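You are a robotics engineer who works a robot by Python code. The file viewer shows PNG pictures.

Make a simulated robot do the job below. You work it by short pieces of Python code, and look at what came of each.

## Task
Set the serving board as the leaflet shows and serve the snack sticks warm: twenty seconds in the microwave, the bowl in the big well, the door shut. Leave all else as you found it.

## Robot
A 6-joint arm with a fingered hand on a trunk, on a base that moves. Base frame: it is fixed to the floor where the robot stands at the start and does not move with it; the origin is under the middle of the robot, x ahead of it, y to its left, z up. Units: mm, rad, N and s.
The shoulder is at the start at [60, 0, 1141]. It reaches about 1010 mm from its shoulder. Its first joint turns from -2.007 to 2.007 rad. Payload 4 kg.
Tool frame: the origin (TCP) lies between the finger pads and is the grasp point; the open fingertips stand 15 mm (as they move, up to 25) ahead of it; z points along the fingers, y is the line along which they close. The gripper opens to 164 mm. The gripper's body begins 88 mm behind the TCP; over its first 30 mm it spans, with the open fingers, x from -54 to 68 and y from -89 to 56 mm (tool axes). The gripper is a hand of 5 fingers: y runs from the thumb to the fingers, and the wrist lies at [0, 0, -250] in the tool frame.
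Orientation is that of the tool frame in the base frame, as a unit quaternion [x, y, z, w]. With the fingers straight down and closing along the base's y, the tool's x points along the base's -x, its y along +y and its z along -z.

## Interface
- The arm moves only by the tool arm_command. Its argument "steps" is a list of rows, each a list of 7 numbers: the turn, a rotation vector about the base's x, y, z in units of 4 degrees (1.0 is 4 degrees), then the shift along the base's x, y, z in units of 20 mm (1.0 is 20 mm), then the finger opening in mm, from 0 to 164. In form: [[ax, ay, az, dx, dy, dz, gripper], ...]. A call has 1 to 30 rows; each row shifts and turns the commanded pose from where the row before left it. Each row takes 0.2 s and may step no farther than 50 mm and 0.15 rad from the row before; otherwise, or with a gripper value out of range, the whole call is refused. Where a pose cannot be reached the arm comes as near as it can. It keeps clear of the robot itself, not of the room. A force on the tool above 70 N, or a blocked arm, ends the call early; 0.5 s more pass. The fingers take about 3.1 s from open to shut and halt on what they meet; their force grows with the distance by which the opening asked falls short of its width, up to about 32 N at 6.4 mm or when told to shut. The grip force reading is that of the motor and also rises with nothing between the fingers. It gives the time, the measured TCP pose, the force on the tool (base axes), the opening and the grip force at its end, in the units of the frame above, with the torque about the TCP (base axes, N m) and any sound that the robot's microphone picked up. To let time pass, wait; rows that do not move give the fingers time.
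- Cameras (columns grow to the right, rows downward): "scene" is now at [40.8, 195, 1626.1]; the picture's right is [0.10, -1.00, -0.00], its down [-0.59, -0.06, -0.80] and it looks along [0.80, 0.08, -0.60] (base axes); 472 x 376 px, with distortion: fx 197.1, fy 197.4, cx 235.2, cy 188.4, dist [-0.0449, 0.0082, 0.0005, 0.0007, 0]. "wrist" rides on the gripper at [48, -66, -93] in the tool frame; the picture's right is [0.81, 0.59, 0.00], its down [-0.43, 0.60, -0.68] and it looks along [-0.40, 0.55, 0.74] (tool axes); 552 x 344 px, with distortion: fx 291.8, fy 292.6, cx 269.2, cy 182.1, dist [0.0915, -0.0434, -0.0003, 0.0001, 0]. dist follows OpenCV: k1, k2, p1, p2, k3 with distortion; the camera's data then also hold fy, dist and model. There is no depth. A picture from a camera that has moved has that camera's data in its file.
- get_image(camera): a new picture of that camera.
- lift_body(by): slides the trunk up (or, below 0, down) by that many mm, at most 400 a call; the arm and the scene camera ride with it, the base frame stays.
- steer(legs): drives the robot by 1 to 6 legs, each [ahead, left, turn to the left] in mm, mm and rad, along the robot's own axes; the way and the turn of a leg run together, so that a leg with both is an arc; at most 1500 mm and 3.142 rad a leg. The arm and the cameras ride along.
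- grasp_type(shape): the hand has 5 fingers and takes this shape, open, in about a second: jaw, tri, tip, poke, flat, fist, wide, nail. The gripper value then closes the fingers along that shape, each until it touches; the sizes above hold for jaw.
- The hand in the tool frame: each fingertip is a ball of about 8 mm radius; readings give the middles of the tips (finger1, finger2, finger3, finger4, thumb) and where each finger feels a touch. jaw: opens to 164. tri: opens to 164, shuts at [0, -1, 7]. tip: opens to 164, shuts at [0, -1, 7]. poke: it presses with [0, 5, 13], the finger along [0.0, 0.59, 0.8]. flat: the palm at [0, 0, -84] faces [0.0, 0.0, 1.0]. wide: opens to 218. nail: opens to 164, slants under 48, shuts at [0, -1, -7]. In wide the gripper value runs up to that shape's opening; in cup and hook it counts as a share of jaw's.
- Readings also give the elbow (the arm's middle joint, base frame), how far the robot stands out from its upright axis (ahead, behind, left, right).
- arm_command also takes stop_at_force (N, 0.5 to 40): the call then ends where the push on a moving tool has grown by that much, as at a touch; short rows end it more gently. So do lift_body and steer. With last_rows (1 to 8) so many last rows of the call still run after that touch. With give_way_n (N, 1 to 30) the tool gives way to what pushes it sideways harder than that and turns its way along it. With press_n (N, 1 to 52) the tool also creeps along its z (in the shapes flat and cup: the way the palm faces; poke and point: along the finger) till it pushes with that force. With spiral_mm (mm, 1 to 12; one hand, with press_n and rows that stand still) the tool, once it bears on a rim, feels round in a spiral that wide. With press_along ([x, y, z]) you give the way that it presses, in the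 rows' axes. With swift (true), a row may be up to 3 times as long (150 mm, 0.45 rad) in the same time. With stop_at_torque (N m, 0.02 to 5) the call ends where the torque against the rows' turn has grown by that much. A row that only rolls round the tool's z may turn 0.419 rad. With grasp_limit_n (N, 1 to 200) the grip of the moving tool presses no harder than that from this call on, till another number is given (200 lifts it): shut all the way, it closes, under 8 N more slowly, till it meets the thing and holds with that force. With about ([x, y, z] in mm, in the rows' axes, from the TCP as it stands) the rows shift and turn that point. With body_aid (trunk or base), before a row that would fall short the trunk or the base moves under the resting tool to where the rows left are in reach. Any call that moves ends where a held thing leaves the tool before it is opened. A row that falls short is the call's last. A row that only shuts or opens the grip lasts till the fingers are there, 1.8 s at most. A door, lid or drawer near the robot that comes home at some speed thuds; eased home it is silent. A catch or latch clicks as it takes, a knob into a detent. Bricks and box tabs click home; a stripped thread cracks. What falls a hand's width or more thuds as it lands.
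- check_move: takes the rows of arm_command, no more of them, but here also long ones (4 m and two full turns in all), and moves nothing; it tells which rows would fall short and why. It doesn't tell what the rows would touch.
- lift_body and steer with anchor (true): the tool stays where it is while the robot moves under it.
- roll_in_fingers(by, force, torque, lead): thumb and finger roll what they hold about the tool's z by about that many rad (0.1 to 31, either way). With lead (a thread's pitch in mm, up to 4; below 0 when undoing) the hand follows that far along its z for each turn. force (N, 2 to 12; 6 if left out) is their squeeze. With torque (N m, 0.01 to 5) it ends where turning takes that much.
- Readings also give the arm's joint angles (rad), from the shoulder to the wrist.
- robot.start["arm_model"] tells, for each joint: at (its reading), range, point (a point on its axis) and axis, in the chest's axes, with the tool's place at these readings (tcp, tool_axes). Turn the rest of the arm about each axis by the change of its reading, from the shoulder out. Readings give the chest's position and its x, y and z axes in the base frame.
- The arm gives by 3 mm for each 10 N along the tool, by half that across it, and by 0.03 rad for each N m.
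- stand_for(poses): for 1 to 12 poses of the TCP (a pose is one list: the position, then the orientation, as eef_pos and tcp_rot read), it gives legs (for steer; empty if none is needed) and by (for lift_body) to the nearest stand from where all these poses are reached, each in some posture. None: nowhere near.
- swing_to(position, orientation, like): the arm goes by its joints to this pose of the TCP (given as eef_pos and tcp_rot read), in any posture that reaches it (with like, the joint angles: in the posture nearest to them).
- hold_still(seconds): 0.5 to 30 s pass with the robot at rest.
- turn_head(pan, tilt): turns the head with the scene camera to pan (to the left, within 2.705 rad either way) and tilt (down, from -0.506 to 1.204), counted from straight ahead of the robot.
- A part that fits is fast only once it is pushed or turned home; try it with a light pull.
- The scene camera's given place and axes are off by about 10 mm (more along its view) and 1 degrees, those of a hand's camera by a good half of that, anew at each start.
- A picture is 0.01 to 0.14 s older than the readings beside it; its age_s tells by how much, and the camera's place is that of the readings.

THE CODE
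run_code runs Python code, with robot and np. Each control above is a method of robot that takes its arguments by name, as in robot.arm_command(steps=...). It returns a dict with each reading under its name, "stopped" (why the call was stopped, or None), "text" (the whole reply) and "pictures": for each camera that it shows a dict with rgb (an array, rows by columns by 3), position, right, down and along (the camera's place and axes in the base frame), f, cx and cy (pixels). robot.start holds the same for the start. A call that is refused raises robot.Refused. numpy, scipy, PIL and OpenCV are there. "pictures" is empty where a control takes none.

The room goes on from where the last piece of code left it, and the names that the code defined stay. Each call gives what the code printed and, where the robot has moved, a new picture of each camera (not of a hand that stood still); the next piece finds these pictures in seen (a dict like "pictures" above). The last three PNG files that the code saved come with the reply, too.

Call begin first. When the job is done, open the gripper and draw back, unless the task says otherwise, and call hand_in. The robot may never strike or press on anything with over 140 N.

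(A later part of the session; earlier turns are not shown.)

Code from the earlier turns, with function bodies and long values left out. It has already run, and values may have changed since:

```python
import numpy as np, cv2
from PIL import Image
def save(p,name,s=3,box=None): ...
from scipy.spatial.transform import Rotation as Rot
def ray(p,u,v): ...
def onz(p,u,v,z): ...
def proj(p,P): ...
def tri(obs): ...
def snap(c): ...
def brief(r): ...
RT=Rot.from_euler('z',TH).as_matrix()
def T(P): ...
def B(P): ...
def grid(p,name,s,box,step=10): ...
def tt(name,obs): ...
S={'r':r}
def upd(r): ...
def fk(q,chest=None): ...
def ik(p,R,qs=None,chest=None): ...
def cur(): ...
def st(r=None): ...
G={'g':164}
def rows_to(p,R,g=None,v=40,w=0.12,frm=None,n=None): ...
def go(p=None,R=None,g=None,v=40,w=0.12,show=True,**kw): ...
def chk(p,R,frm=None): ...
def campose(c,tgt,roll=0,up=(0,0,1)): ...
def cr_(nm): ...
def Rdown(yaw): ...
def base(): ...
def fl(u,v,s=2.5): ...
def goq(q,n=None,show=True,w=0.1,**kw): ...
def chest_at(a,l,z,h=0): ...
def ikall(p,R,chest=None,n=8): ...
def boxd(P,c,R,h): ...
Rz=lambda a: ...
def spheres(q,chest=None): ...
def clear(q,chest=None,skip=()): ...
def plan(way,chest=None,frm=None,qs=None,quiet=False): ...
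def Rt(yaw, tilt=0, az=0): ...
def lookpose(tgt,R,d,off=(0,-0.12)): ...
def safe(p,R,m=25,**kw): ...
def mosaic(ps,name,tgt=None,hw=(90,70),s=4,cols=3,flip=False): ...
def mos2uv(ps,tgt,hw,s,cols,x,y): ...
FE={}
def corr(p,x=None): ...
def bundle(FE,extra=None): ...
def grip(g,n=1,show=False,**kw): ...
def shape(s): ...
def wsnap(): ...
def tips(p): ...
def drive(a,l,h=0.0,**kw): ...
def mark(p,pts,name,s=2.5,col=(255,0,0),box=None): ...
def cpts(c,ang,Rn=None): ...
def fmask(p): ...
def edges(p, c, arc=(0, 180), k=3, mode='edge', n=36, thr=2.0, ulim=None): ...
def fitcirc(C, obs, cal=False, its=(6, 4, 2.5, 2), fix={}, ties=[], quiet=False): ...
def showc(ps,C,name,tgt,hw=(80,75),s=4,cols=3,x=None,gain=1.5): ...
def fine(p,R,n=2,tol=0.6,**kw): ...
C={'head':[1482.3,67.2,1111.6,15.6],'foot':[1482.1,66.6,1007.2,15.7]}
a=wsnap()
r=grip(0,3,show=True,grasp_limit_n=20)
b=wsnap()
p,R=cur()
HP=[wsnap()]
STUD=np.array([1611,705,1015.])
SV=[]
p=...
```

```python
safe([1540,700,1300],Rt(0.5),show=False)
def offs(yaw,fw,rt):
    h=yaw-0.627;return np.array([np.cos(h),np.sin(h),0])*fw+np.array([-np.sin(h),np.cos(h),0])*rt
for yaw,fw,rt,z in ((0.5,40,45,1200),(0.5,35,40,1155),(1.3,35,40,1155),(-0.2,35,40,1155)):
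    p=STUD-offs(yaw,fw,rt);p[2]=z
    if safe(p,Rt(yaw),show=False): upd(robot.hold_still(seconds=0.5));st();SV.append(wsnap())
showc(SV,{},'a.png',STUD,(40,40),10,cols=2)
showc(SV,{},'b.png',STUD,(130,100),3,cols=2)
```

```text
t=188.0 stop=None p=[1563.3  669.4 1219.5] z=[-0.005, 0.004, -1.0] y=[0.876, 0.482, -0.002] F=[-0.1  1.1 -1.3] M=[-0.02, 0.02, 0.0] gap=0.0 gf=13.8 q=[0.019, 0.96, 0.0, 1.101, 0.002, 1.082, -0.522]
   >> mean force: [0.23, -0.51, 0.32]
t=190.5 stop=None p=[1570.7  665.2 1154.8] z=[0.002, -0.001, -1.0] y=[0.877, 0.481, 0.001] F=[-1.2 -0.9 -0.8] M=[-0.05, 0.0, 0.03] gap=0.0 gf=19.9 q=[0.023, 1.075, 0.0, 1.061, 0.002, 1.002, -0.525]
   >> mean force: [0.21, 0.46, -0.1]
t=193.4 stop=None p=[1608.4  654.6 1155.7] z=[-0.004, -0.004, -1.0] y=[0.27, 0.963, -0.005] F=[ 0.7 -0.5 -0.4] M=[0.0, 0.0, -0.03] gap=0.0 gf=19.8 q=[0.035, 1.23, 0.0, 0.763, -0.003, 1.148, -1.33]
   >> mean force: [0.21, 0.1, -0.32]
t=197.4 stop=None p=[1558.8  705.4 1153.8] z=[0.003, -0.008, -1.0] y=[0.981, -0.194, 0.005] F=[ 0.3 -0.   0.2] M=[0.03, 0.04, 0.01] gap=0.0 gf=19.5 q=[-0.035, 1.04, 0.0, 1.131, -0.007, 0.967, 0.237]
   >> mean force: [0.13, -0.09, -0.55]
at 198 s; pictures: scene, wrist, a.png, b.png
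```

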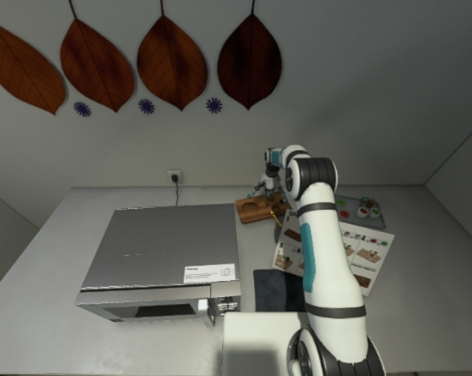

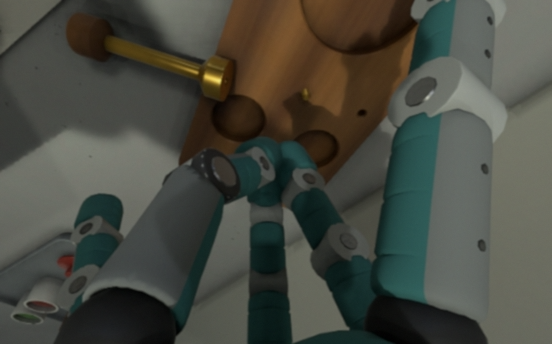

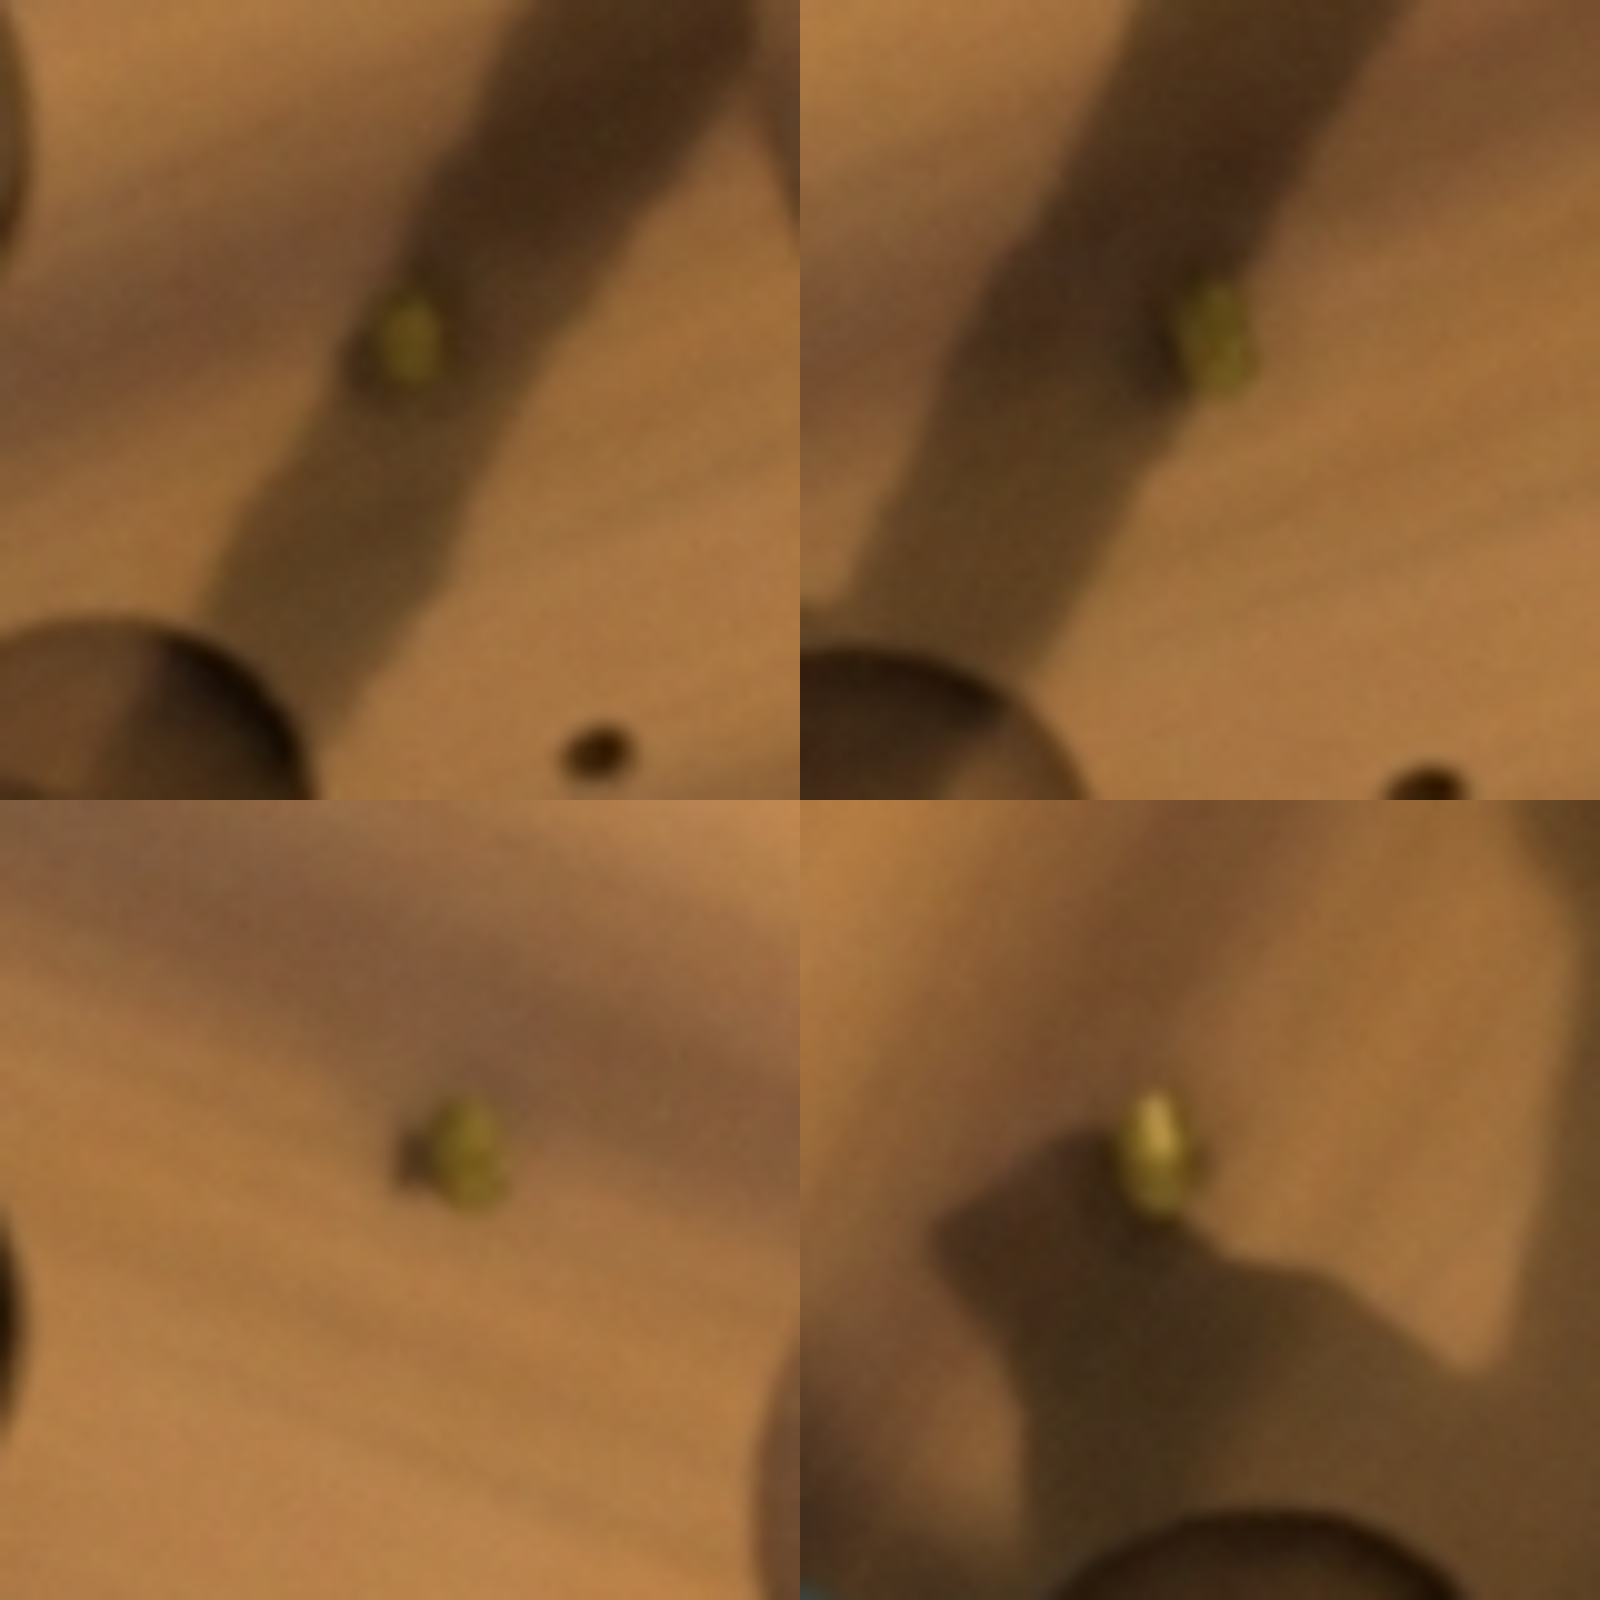

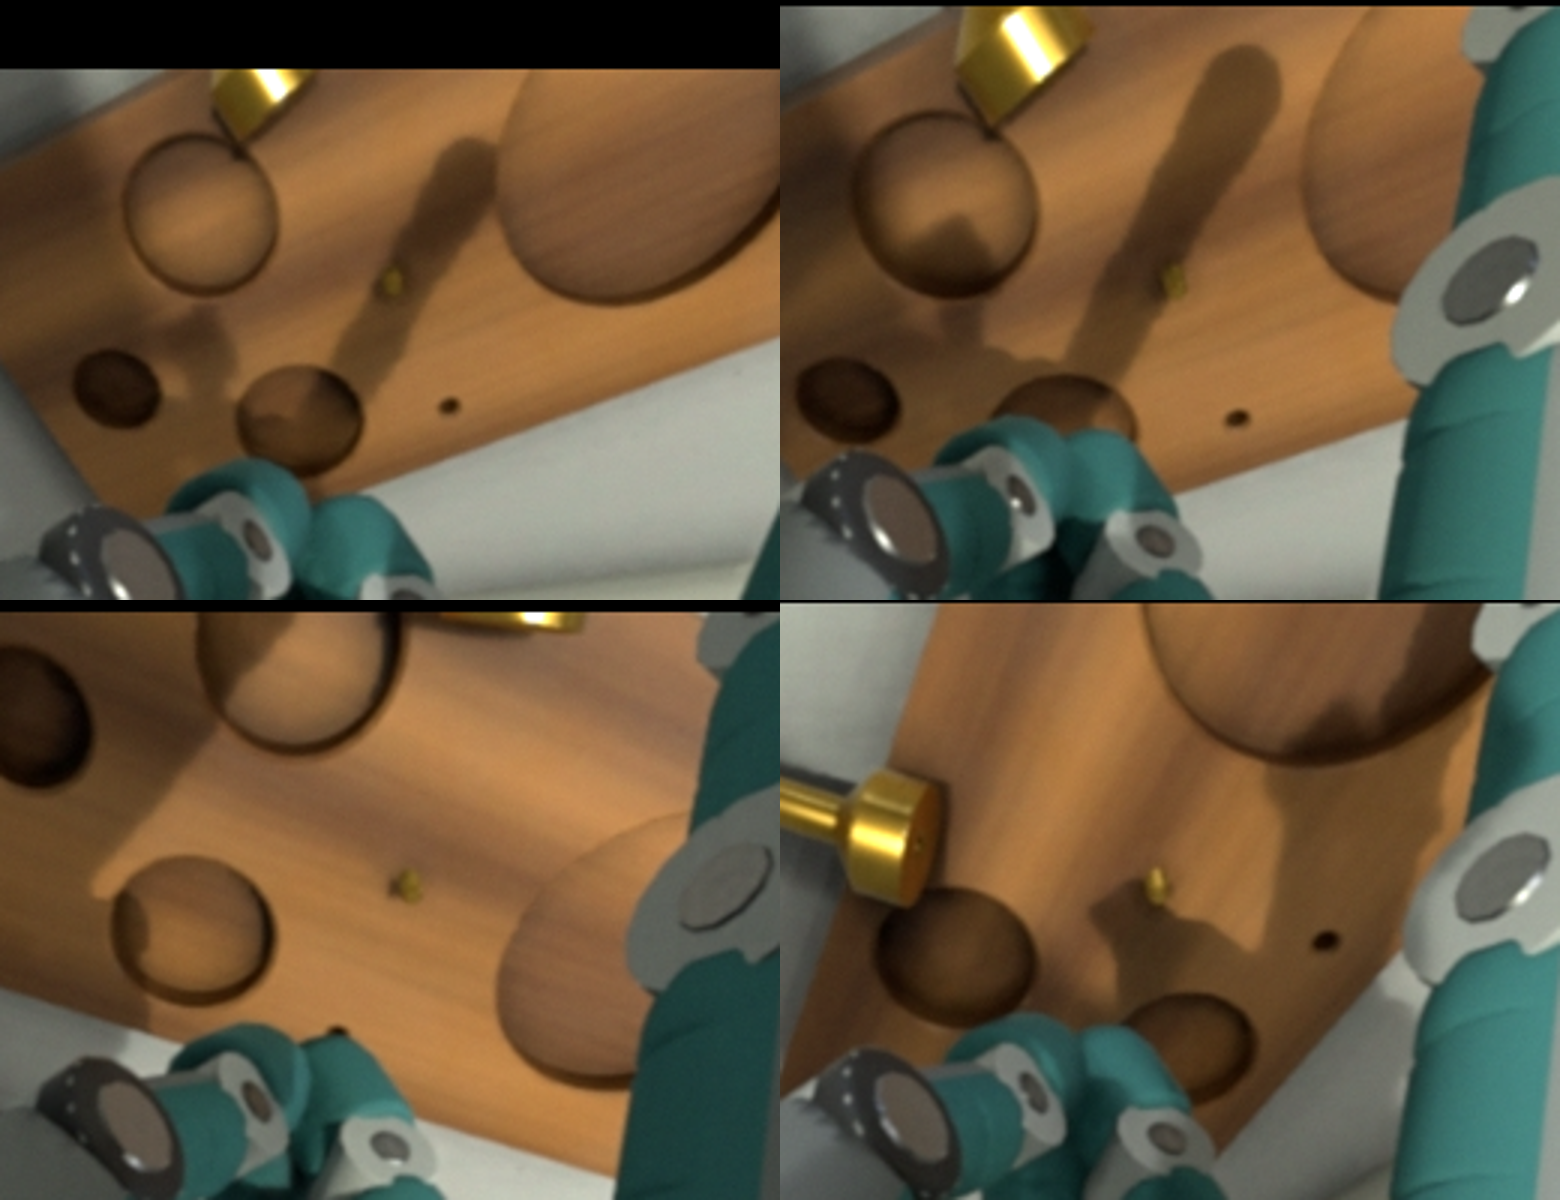

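```python
KNOWN=('clock','eef_pos','tcp_rot','wrist_force','ft_torque','finger_gap','grip_force','shape','fingertips','joint angles','elbow','trunk travel','robot x','stands out','chest','head pan','joints allow','mean force','touch','at ')
LOG=[]
def upd(r):
    S['r']=r;LOG.append(r['text'])
    for l in r['text'].split('\n'):
        if l.strip() and not l.startswith(KNOWN): print('   !!',r.get('clock'),l)
    return r
def st(r=None):
    r=r or S['r'];p=T(r['eef_pos']);R=RT.T@Rot.from_quat(r['tcp_rot']).as_matrix()
    print(f"t={r['clock']} p={p} z={np.round(R[:,2],3).tolist()} y={np.round(R[:,1],3).tolist()} F={T(r['wrist_force'])} M={np.round(T(r['ft_torque']),2).tolist()} gap={r['finger_gap']} gf={r['grip_force']} q={r['joint angles']}")
    for l in r['text'].split('\n'):
        if l.startswith(('touch','mean force')): print('   >>',l)
def rows_smooth(p,R,g,v,w,frm=None):
    p0,R0=frm if frm is not None else cur()
    dp=B(np.array(p,float)-p0);dr=RT@Rot.from_matrix(R@R0.T).as_rotvec()
    N=max(np.linalg.norm(dp)/v,np.linalg.norm(dr)/w)
    if N<1: wts=np.array([1.])
    else:
        n=int(np.ceil(N))+3
        wts=np.array([min(1,(i+1)/4,(n-i)/4) for i in range(n)]);wts/=wts.sum()
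        while wts.max()*N>1.0001:
            n+=1;wts=np.array([min(1,(i+1)/4,(n-i)/4) for i in range(n)]);wts/=wts.sum()
    return [list(map(float,np.r_[dr*k/np.radians(4),dp*k/20,g])) for k in wts]
def go(p=None,R=None,g=None,v=35,w=0.12,show=True,**kw):
    p0,R0=cur()
    if p is None:p=p0
    if R is None:R=R0
    if g is not None:G['g']=g
    rows=rows_to(p,R,G['g'],v,w) if 'stop_at_force' in kw else rows_smooth(p,R,G['g'],v,w)
    for i in range(0,len(rows),30):
        r=upd(robot.arm_command(steps=rows[i:i+30],**kw))
        if r['stopped']:break
    if show: st(r)
    return r
go(cur()[0]+[0,0,60],show=False);shape('jaw')
LP=[]
for p,yaw in (([1540,720,1215],-0.6),([1560,700,1215],-1.6),([1560,680,1215],-2.6)):
    if safe(p,Rt(yaw),show=False): LP.append(wsnap())
st()
Image.fromarray(np.vstack([np.hstack([q['rgb'] for q in LP[:2]]),np.hstack([LP[-1]['rgb'],SV[-1]['rgb']])])).resize((1932,1204),Image.BICUBIC).save('a.png')
```

```text
t=209.3 p=[1560.5  681.5 1213.5] z=[0.0, -0.004, -1.0] y=[-0.859, -0.512, 0.002] F=[1.  0.2 1.1] M=[-0.02, -0.03, -0.03] gap=163.2 gf=0.0 q=[0.0, 0.953, 0.0, 1.131, -0.005, 1.054, 2.609]
at 209 s; pictures: scene, wrist, a.png
```

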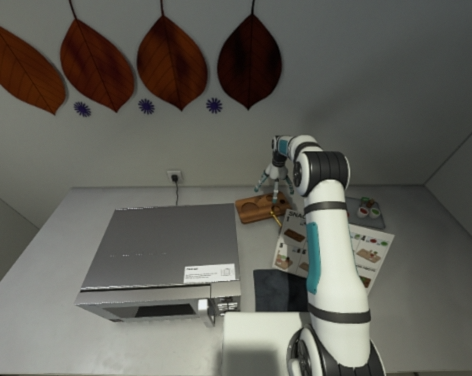

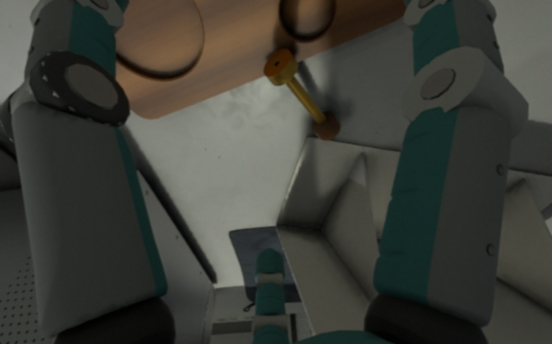

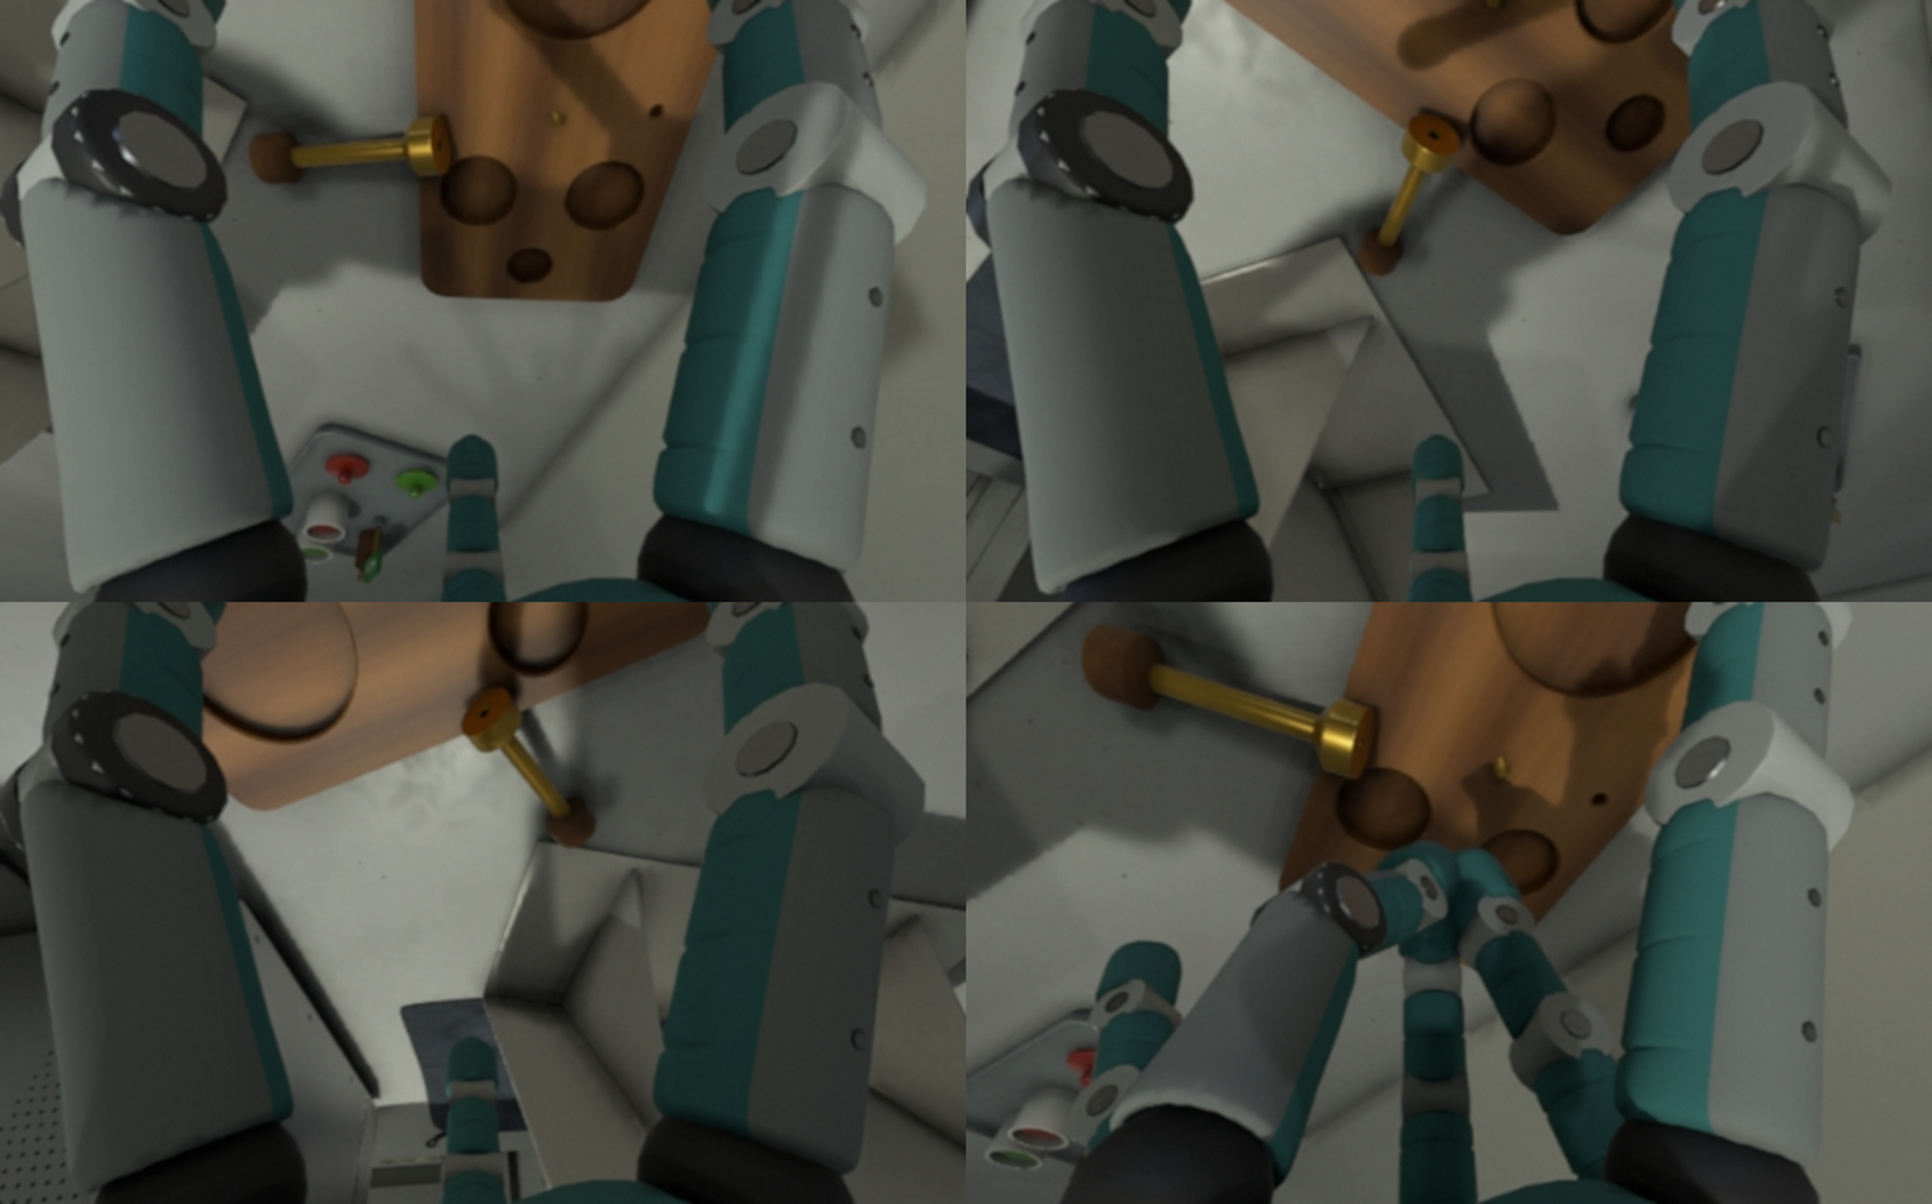

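```python
Q=[corr(p) for p in LP]+[corr(SV[-1])]
def m4(x,y):
    i=int(x//966)+2*int(y//602);return Q[i],(x%966+.5)/1.75-.5,(y%602+.5)/1.75-.5
ph=tt('foot hole',[m4(440,145),m4(1434,133),m4(486,713),m4(1362,744)])
hd=tt('head',[m4(275,158),m4(1381,253),m4(572,822),m4(1122,667)])
tt('leaflet foot corner',[m4(246,103),m4(1340,238),m4(541,843)])
ax=(hd-ph);print(np.linalg.norm(ax),ax/np.linalg.norm(ax)*100)
QS=[corr(p) for p in SV]
def ms(x,y): return mos2uv(QS,STUD,(130,100),3,2,x,y)
tt('hole',[ms(449,406),ms(1237,419),ms(1326,941),m4(656,111)])
def ms2(x,y): return mos2uv(QS,STUD,(40,40),10,2,x,y)
tt('stud top',[ms2(410,358),ms2(1221,368),ms2(470,1185),ms2(1160,1188)])
tt('stud base',[ms2(407,315),ms2(1210,312),ms2(463,1125),ms2(1152,1118)])
tt('hole old',[(corr(p),u,v) for p,u,v in FE['hole']])
tt('small old',[(corr(p),u,v) for p,u,v in FE['small']])
tt('small',[ms(117,389),ms(848,400),m4(529,265),m4(1634,123)])
```

```text
foot hole [1541.2  673.2 1029.8] [1.3, 1.0, 2.4, 0.9]
head [1446.4  615.8 1003. ] [1.9, 1.3, 1.1, 0.6]
leaflet foot corner [1422.7  637.6  989.1] [3.1, 1.1, 3.2]
114.00270393722852 [-83.1 -50.4 -23.5]
hole [1658.6  727.1 1012.1] [0.6, 0.5, 0.5, 0.6]
stud top [1603.9  705.4 1021.4] [0.4, 0.7, 0.4, 0.3]
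stud base [1603.8  706.  1010.4] [0.2, 0.7, 0.2, 0.5]
hole old [1658.7  727.6 1013.8] [1.5, 2.2, 1.6, 1.7, 1.4]
small old [1635.4  597.4 1011.5] [1.9, 2.0, 1.8, 0.4, 1.8]
small [1635.3  596.9 1009.9] [0.3, 0.7, 0.8, 0.7]
at 209 s; pictures: none, as the robot has not moved
```

```python
tt('gusset tip',[m4(1373,318),m4(637,871)])
tt('gusset root',[m4(1200,365),m4(565,1003)])
go([1560,690,1215],Rt(-1.026),show=False)
shape('tip')
for g in (30,8,3,0,30):
    r=grip(g,3);r=grip(g,3);print(g,r['finger_gap'],r['grip_force'],r['fingertips'])
d=-ax/np.linalg.norm(ax)
for s in (45,52):
  gp=ph-d*s
  for tilt in (0,0.08,0.15):
    R=Rt(-1.026,tilt,0.545);print(gp,tilt);plan([(gp+[0,0,120],R),(gp,R)])
```

```text
gusset tip [1387.1  559.6  992.3] [0.9, 0.9]
gusset root [1207.1  609.3  984.1] [0.9, 0.9]
30 30.6 0.0 [[110.3, -36.6, -7.7], [14.0, 19.1, 5.6], [-13.1, 19.2, 5.4], [-111.8, -37.4, -9.7], [0.0, -23.2, 6.5]]
8 8.6 0.0 [[110.3, -36.6, -7.7], [8.3, 10.1, 6.6], [-7.1, 10.3, 7.3], [-113.1, -36.8, -11.1], [0.6, -12.6, 6.6]]
3 0.0 20.2 [[96.4, -30.7, 2.1], [6.0, 5.5, 7.5], [-5.6, 5.7, 8.8], [-89.0, -28.8, 5.5], [-0.1, -2.9, 5.2]]
0 0.0 19.8 [[89.3, -29.3, 4.8], [6.0, 5.5, 7.5], [-5.6, 5.7, 8.8], [-89.0, -28.8, 5.5], [-0.1, -2.9, 5.2]]
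30 31.4 0.1 [[112.7, -37.9, -10.8], [13.2, 19.5, 6.6], [-14.3, 18.8, 6.1], [-113.2, -35.6, -10.9], [-0.1, -23.1, 5.8]]
[1503.8  650.6 1019.2] 0
plan err 0.0 [0.05, 1.17, 0.0, 1.28, 0.0, 0.69, 0.98] {'mw': (138, 'cam'), 'leaf': (39, 'f3'), 'table': (16, 'f1')}
[1503.8  650.6 1019.2] 0.08
plan err 0.0 [0.07, 1.14, 0.0, 1.36, 0.09, 0.58, 0.89] {'mw': (138, 'cam'), 'leaf': (26, 'fore'), 'table': (15, 'f2')}
[1503.8  650.6 1019.2] 0.15
plan err 0.0 [0.08, 1.12, 0.0, 1.42, 0.19, 0.49, 0.78] {'mw': (138, 'cam'), 'leaf': (16, 'fore'), 'table': (14, 'f2')}
[1497.9  647.  1017.6] 0
plan err 0.0 [0.05, 1.16, 0.0, 1.3, 0.0, 0.67, 0.97] {'mw': (138, 'cam'), 'leaf': (34, 'fore'), 'table': (14, 'f1')}
[1497.9  647.  1017.6] 0.08
plan err 0.0 [0.07, 1.13, 0.0, 1.38, 0.09, 0.56, 0.88] {'mw': (138, 'cam'), 'leaf': (21, 'fore'), 'table': (13, 'f2')}
[1497.9  647.  1017.6] 0.15
plan err 0.0 [0.09, 1.11, 0.0, 1.44, 0.2, 0.48, 0.77] {'mw': (137, 'cam'), 'leaf': (12, 'fore'), 'table': (12, 'f2')}
at 226 s; pictures: scene, wrist
```

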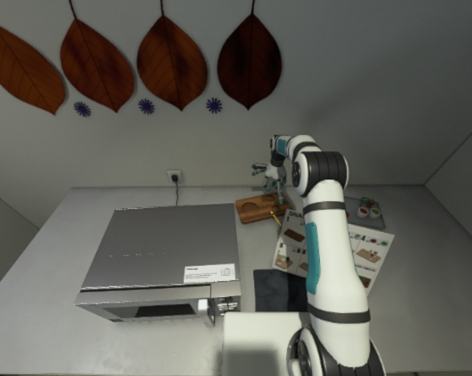

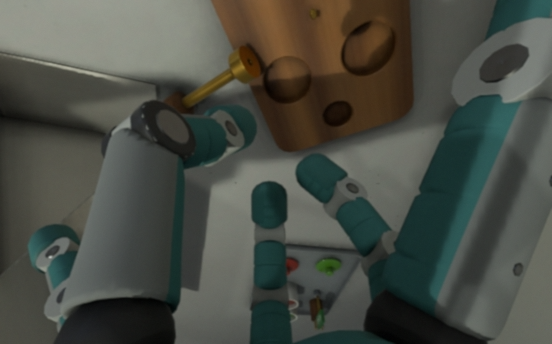

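```python
R=Rt(-1.026,0.08,0.545);gp=ph-d*46
go(gp+[0,0,110],R,g=36,show=False)
fine(gp+[0,0,45],R,v=15)
a=wsnap()
im=mark(corr(a),[ph-d*s for s in range(0,121,10)]+[cur()[0]],'a.png',2.5)
save(snap('scene'),'b.png',6,(220,120,380,280))
```

```text
t=230.8 p=[1502.9  650.2 1064.7] z=[0.072, 0.039, -0.997] y=[0.52, -0.854, 0.004] F=[-0.1  0.8 -0.5] M=[-0.01, -0.06, 0.04] gap=37.1 gf=0.0 q=[0.068, 1.035, 0.0, 1.424, 0.077, 0.611, 0.899]
at 231 s; pictures: scene, wrist, a.png, b.png
```

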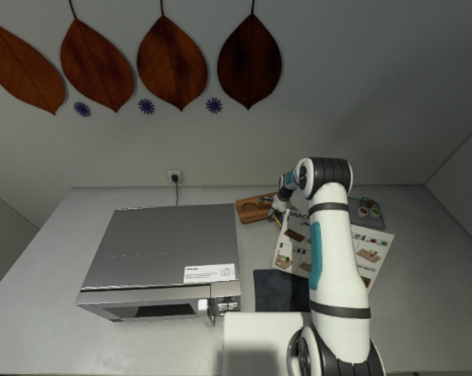

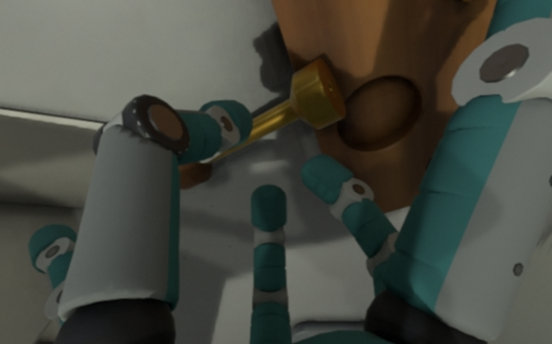

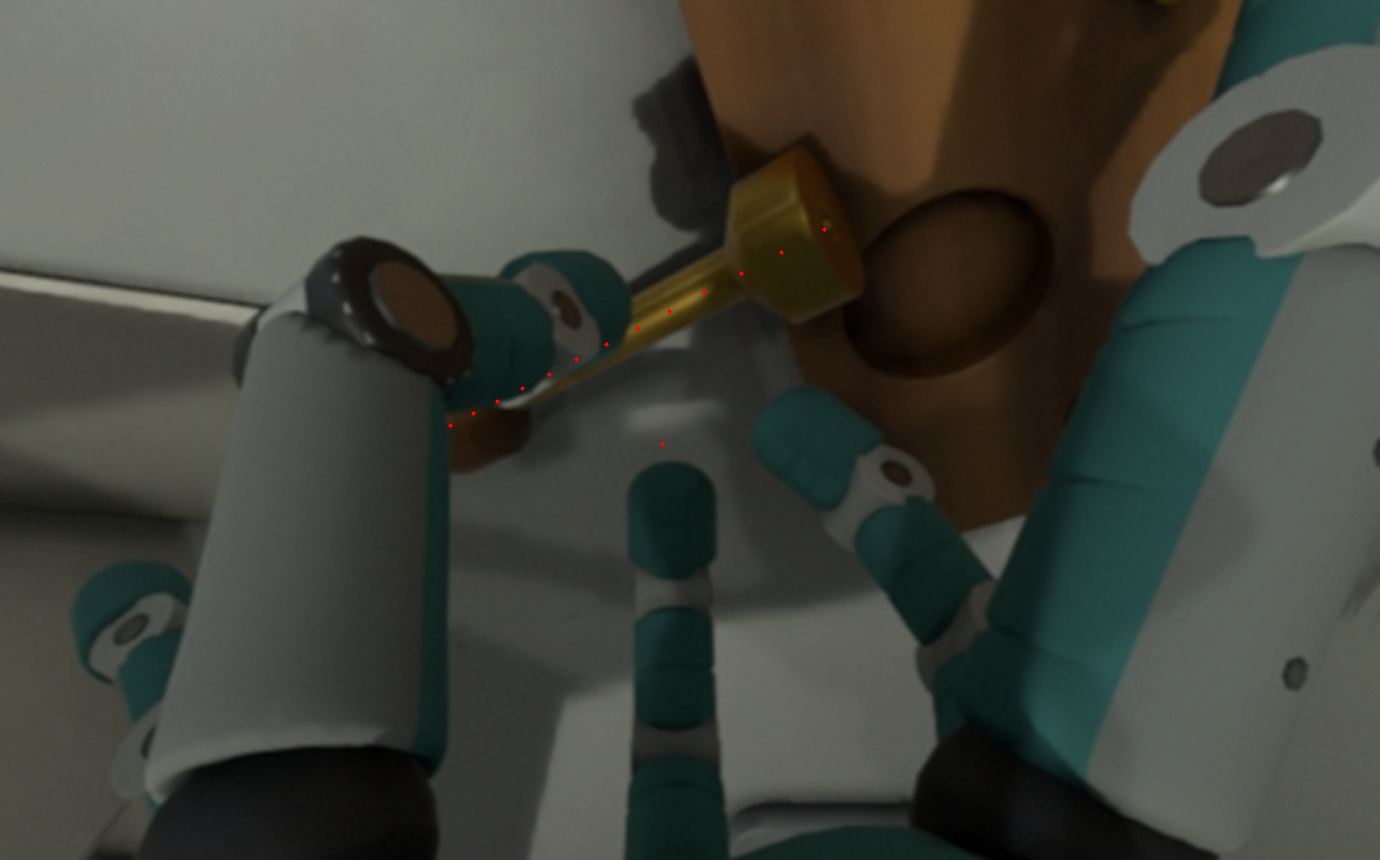

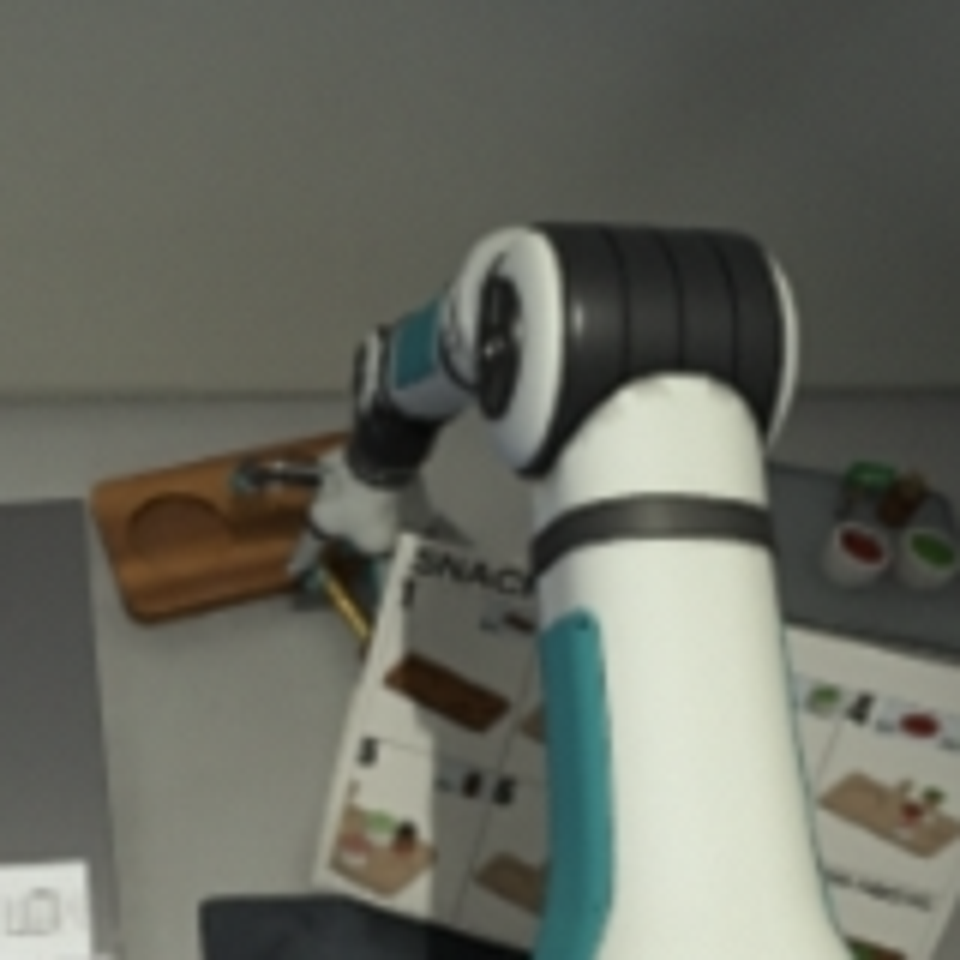

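```python
fine(gp+[-0.5,1,1.5],R,v=8,g=32,stop_at_force=4)
a=wsnap()
grip(20,2)
r=grip(6,3,show=True,grasp_limit_n=7);print(r['fingertips'])
r=grip(0,3,show=True,grasp_limit_n=25);print(r['fingertips'])
b=wsnap()
Image.fromarray(np.hstack([q['rgb'][60:280,150:420] for q in (a,b)])).resize((1620,660),Image.BICUBIC).save('a.png')
```

```text
t=234.4 p=[1502.9  651.4 1021.9] z=[0.066, 0.038, -0.997] y=[0.518, -0.855, 0.001] F=[-0.1 -0.6  0.7] M=[0.03, 0.03, 0.01] gap=32.5 gf=0.2 q=[0.065, 1.129, 0.0, 1.367, 0.08, 0.583, 0.899]
   >> touch: [-, [22.0, 21.8, 12.4], -, -, -]
t=237.2 p=[1502.5  652.1 1022.5] z=[0.065, 0.04, -0.997] y=[0.516, -0.856, -0.001] F=[-0.3  0.  -0.6] M=[0.01, -0.05, -0.01] gap=8.4 gf=6.8 q=[0.065, 1.129, 0.0, 1.365, 0.08, 0.583, 0.899]
   >> mean force: [-0.04, 0.11, -0.03]
   >> touch: [-, -, -, -, [-1.6, -5.0, -2.1]]
[[99.0, -31.7, 0.2], [6.0, 5.9, 5.1], [-7.0, 8.2, 6.5], [-99.2, -32.0, 1.0], [0.8, -8.3, 4.2]]
t=238.1 p=[1502.5  652.2 1022.6] z=[0.065, 0.04, -0.997] y=[0.516, -0.856, -0.001] F=[-0.  -0.2  0.7] M=[0.01, 0.01, 0.0] gap=8.4 gf=25.3 q=[0.065, 1.129, 0.0, 1.367, 0.08, 0.583, 0.899]
   >> mean force: [0.17, -0.36, -0.14]
   >> touch: [-, [24.8, 18.4, -20.9], -, -, -]
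[[90.8, -28.6, 4.9], [6.7, 3.8, 2.5], [-5.5, 4.0, 3.6], [-99.2, -32.0, 1.0], [0.0, -4.1, 1.8]]
at 238 s; pictures: scene, wrist, a.png
```

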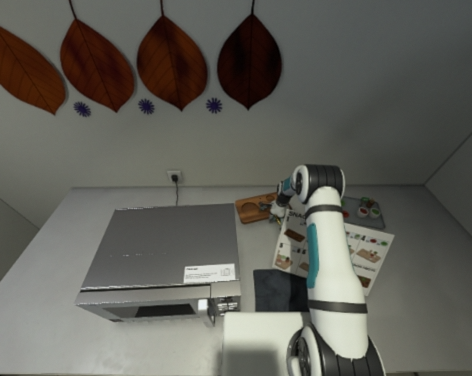

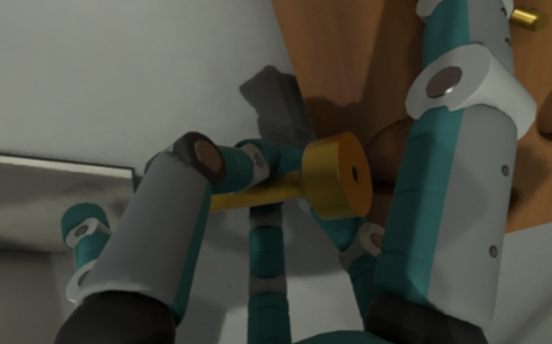

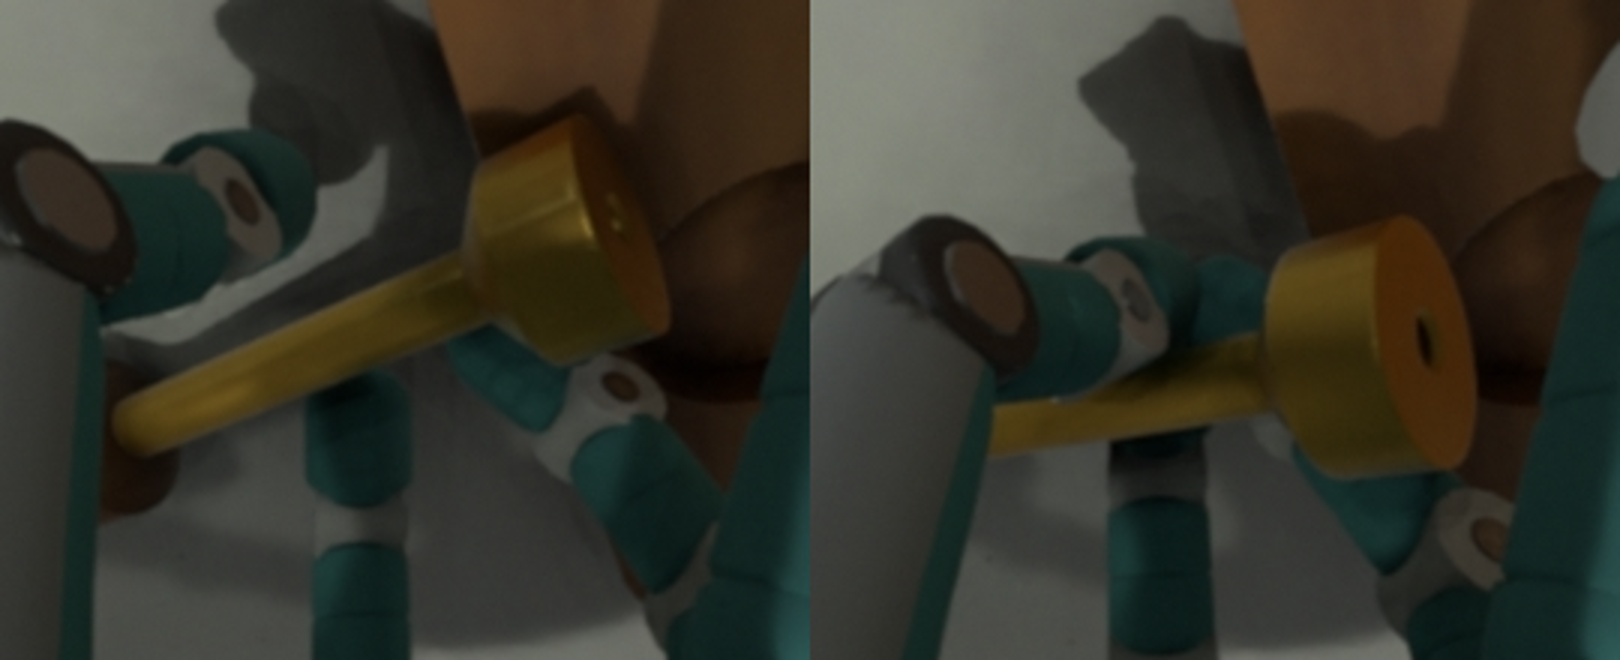

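```python
for i in range(2):
    r=upd(robot.hold_still(seconds=2));st();print(r['fingertips'])
c=wsnap()
Rq=cur()[1];p=cur()[0]
o,dd=ray(corr(c),356,173)
for t in range(110,160,10): X=T(o+dd*t);print(t,X,Rq.T@(X-p))
save(c,'a.png',2.5)
save(snap('scene'),'b.png',8,(230,170,330,260))
```

```text
t=240.1 p=[1502.5  652.2 1022.5] z=[0.065, 0.04, -0.997] y=[0.516, -0.856, -0.001] F=[-0.2  0.   0. ] M=[0.02, 0.01, 0.02] gap=8.4 gf=24.5 q=[0.065, 1.129, 0.0, 1.365, 0.08, 0.583, 0.899]
   >> mean force: [-0.06, 0.08, -0.08]
   >> touch: [-, [24.6, 18.0, -21.2], -, -, -]
[[89.0, -28.4, 5.0], [6.7, 3.8, 2.5], [-5.5, 4.0, 3.6], [-95.0, -31.2, 2.5], [0.0, -4.1, 1.8]]
t=242.1 p=[1502.5  652.2 1022.5] z=[0.065, 0.04, -0.997] y=[0.516, -0.856, -0.001] F=[-0.5  0.   0.1] M=[-0.04, -0.02, 0.01] gap=8.4 gf=25.1 q=[0.065, 1.129, 0.0, 1.365, 0.08, 0.583, 0.899]
   >> mean force: [-0.02, 0.12, 0.06]
   >> touch: [-, [25.7, 17.5, -20.3], -, -, -]
[[89.0, -28.4, 5.0], [6.7, 3.8, 2.5], [-5.5, 4.0, 3.6], [-95.0, -31.2, 2.5], [0.0, -4.1, 1.8]]
110 [1536.4  673.9 1052.1] [ 42.4  -1.1 -26.4]
120 [1539.2  667.6 1044.9] [ 41.    5.8 -19.4]
130 [1542.   661.2 1037.8] [ 39.5  12.7 -12.3]
140 [1544.8  654.8 1030.6] [38.1 19.7 -5.2]
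150 [1547.6  648.4 1023.4] [36.6 26.6  1.9]
at 242 s; pictures: scene, wrist, a.png, b.png
```

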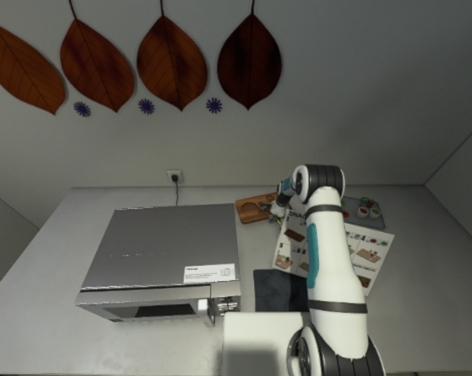

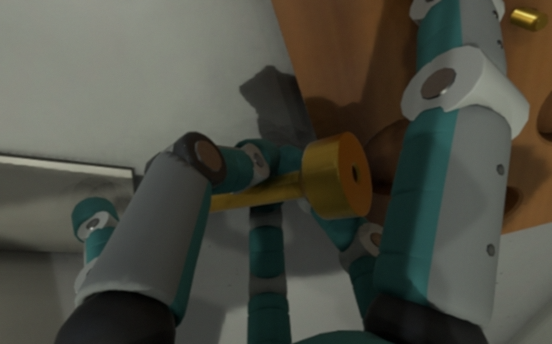

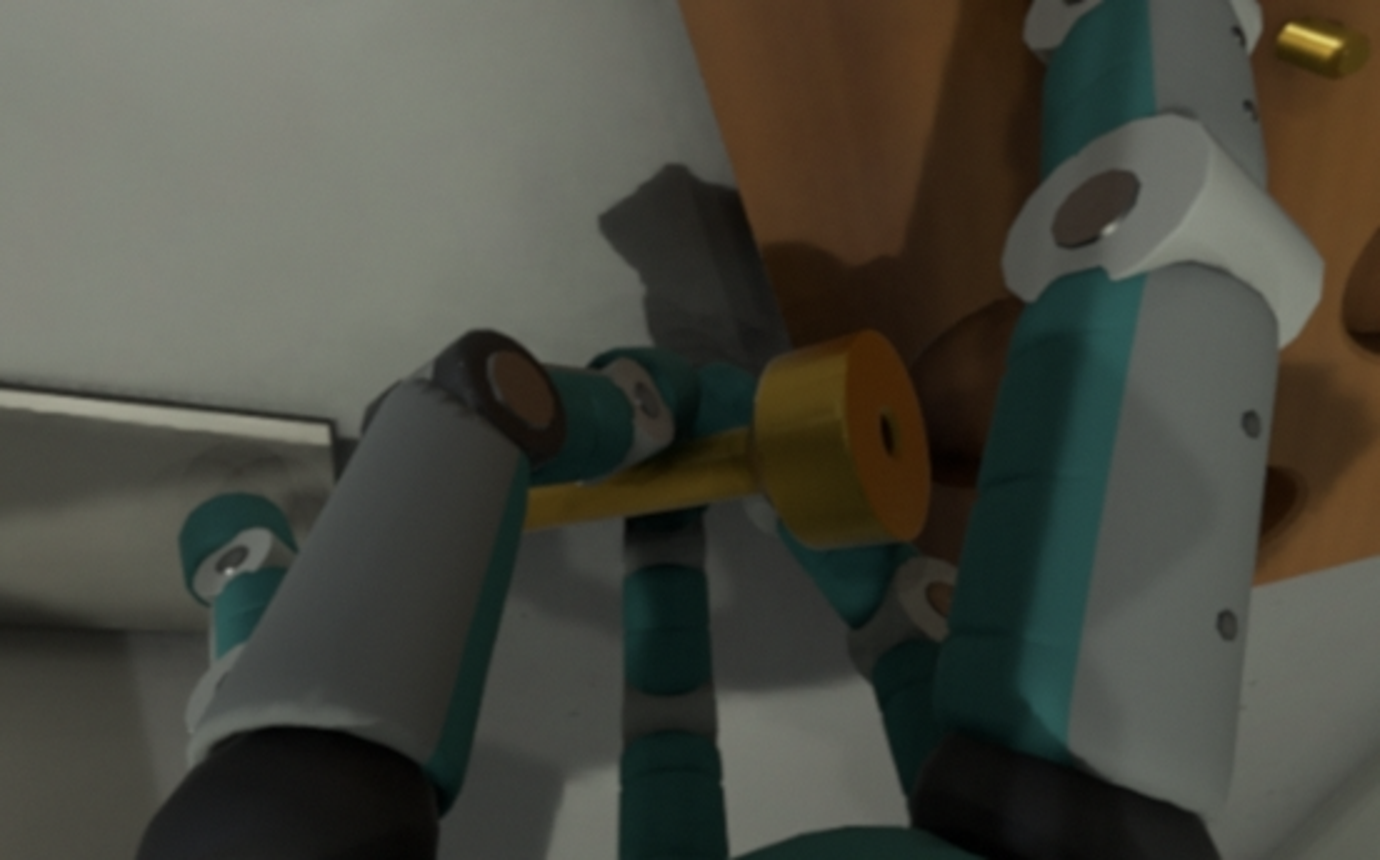

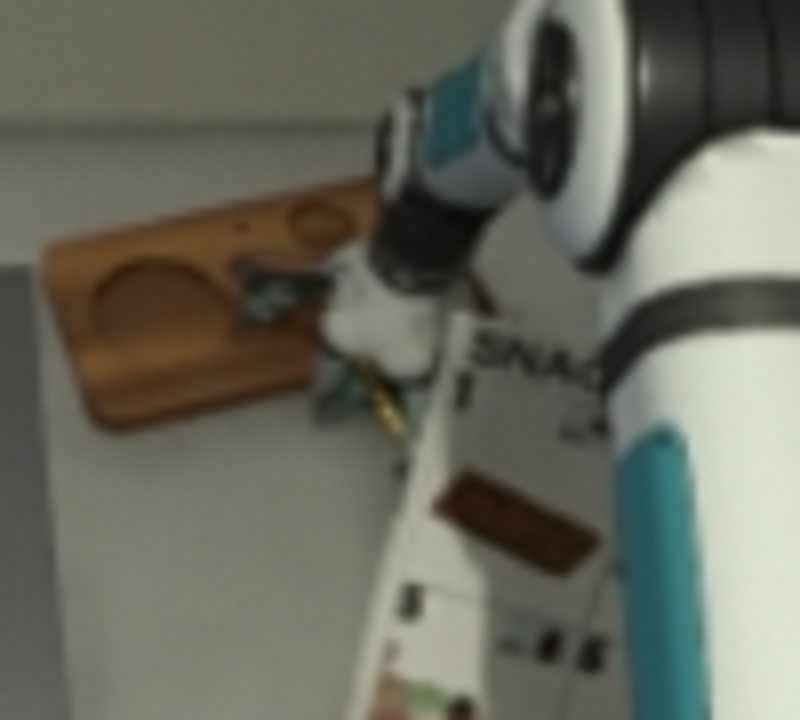

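```python
p,R=cur()
go(p+[0,0,8],R,v=3);upd(robot.hold_still(seconds=1.5));st()
e=wsnap()
Image.fromarray(np.hstack([q['rgb'][60:280,50:420] for q in (c,e)])).resize((1850,550),Image.BICUBIC).save('a.png')
save(snap('scene'),'b.png',8,(230,170,330,260))
```

```text
t=243.7 p=[1503.5  653.6 1028.2] z=[0.065, 0.04, -0.997] y=[0.516, -0.856, -0.001] F=[ 0.2 -0.9 -0.4] M=[0.04, -0.04, 0.04] gap=8.2 gf=24.9 q=[0.063, 1.115, 0.0, 1.375, 0.08, 0.588, 0.901]
   >> touch: [-, [25.1, 17.8, -21.2], -, -, -]
t=245.2 p=[1503.6  653.6 1028.2] z=[0.065, 0.04, -0.997] y=[0.516, -0.856, -0.001] F=[-0.6  0.6 -1.3] M=[0.0, -0.01, -0.01] gap=8.2 gf=24.9 q=[0.063, 1.115, 0.0, 1.374, 0.08, 0.588, 0.901]
   >> mean force: [-0.16, -0.01, -1.3]
   >> touch: [-, [25.1, 17.8, -20.8], -, -, -]
at 245 s; pictures: scene, wrist, a.png, b.png
```

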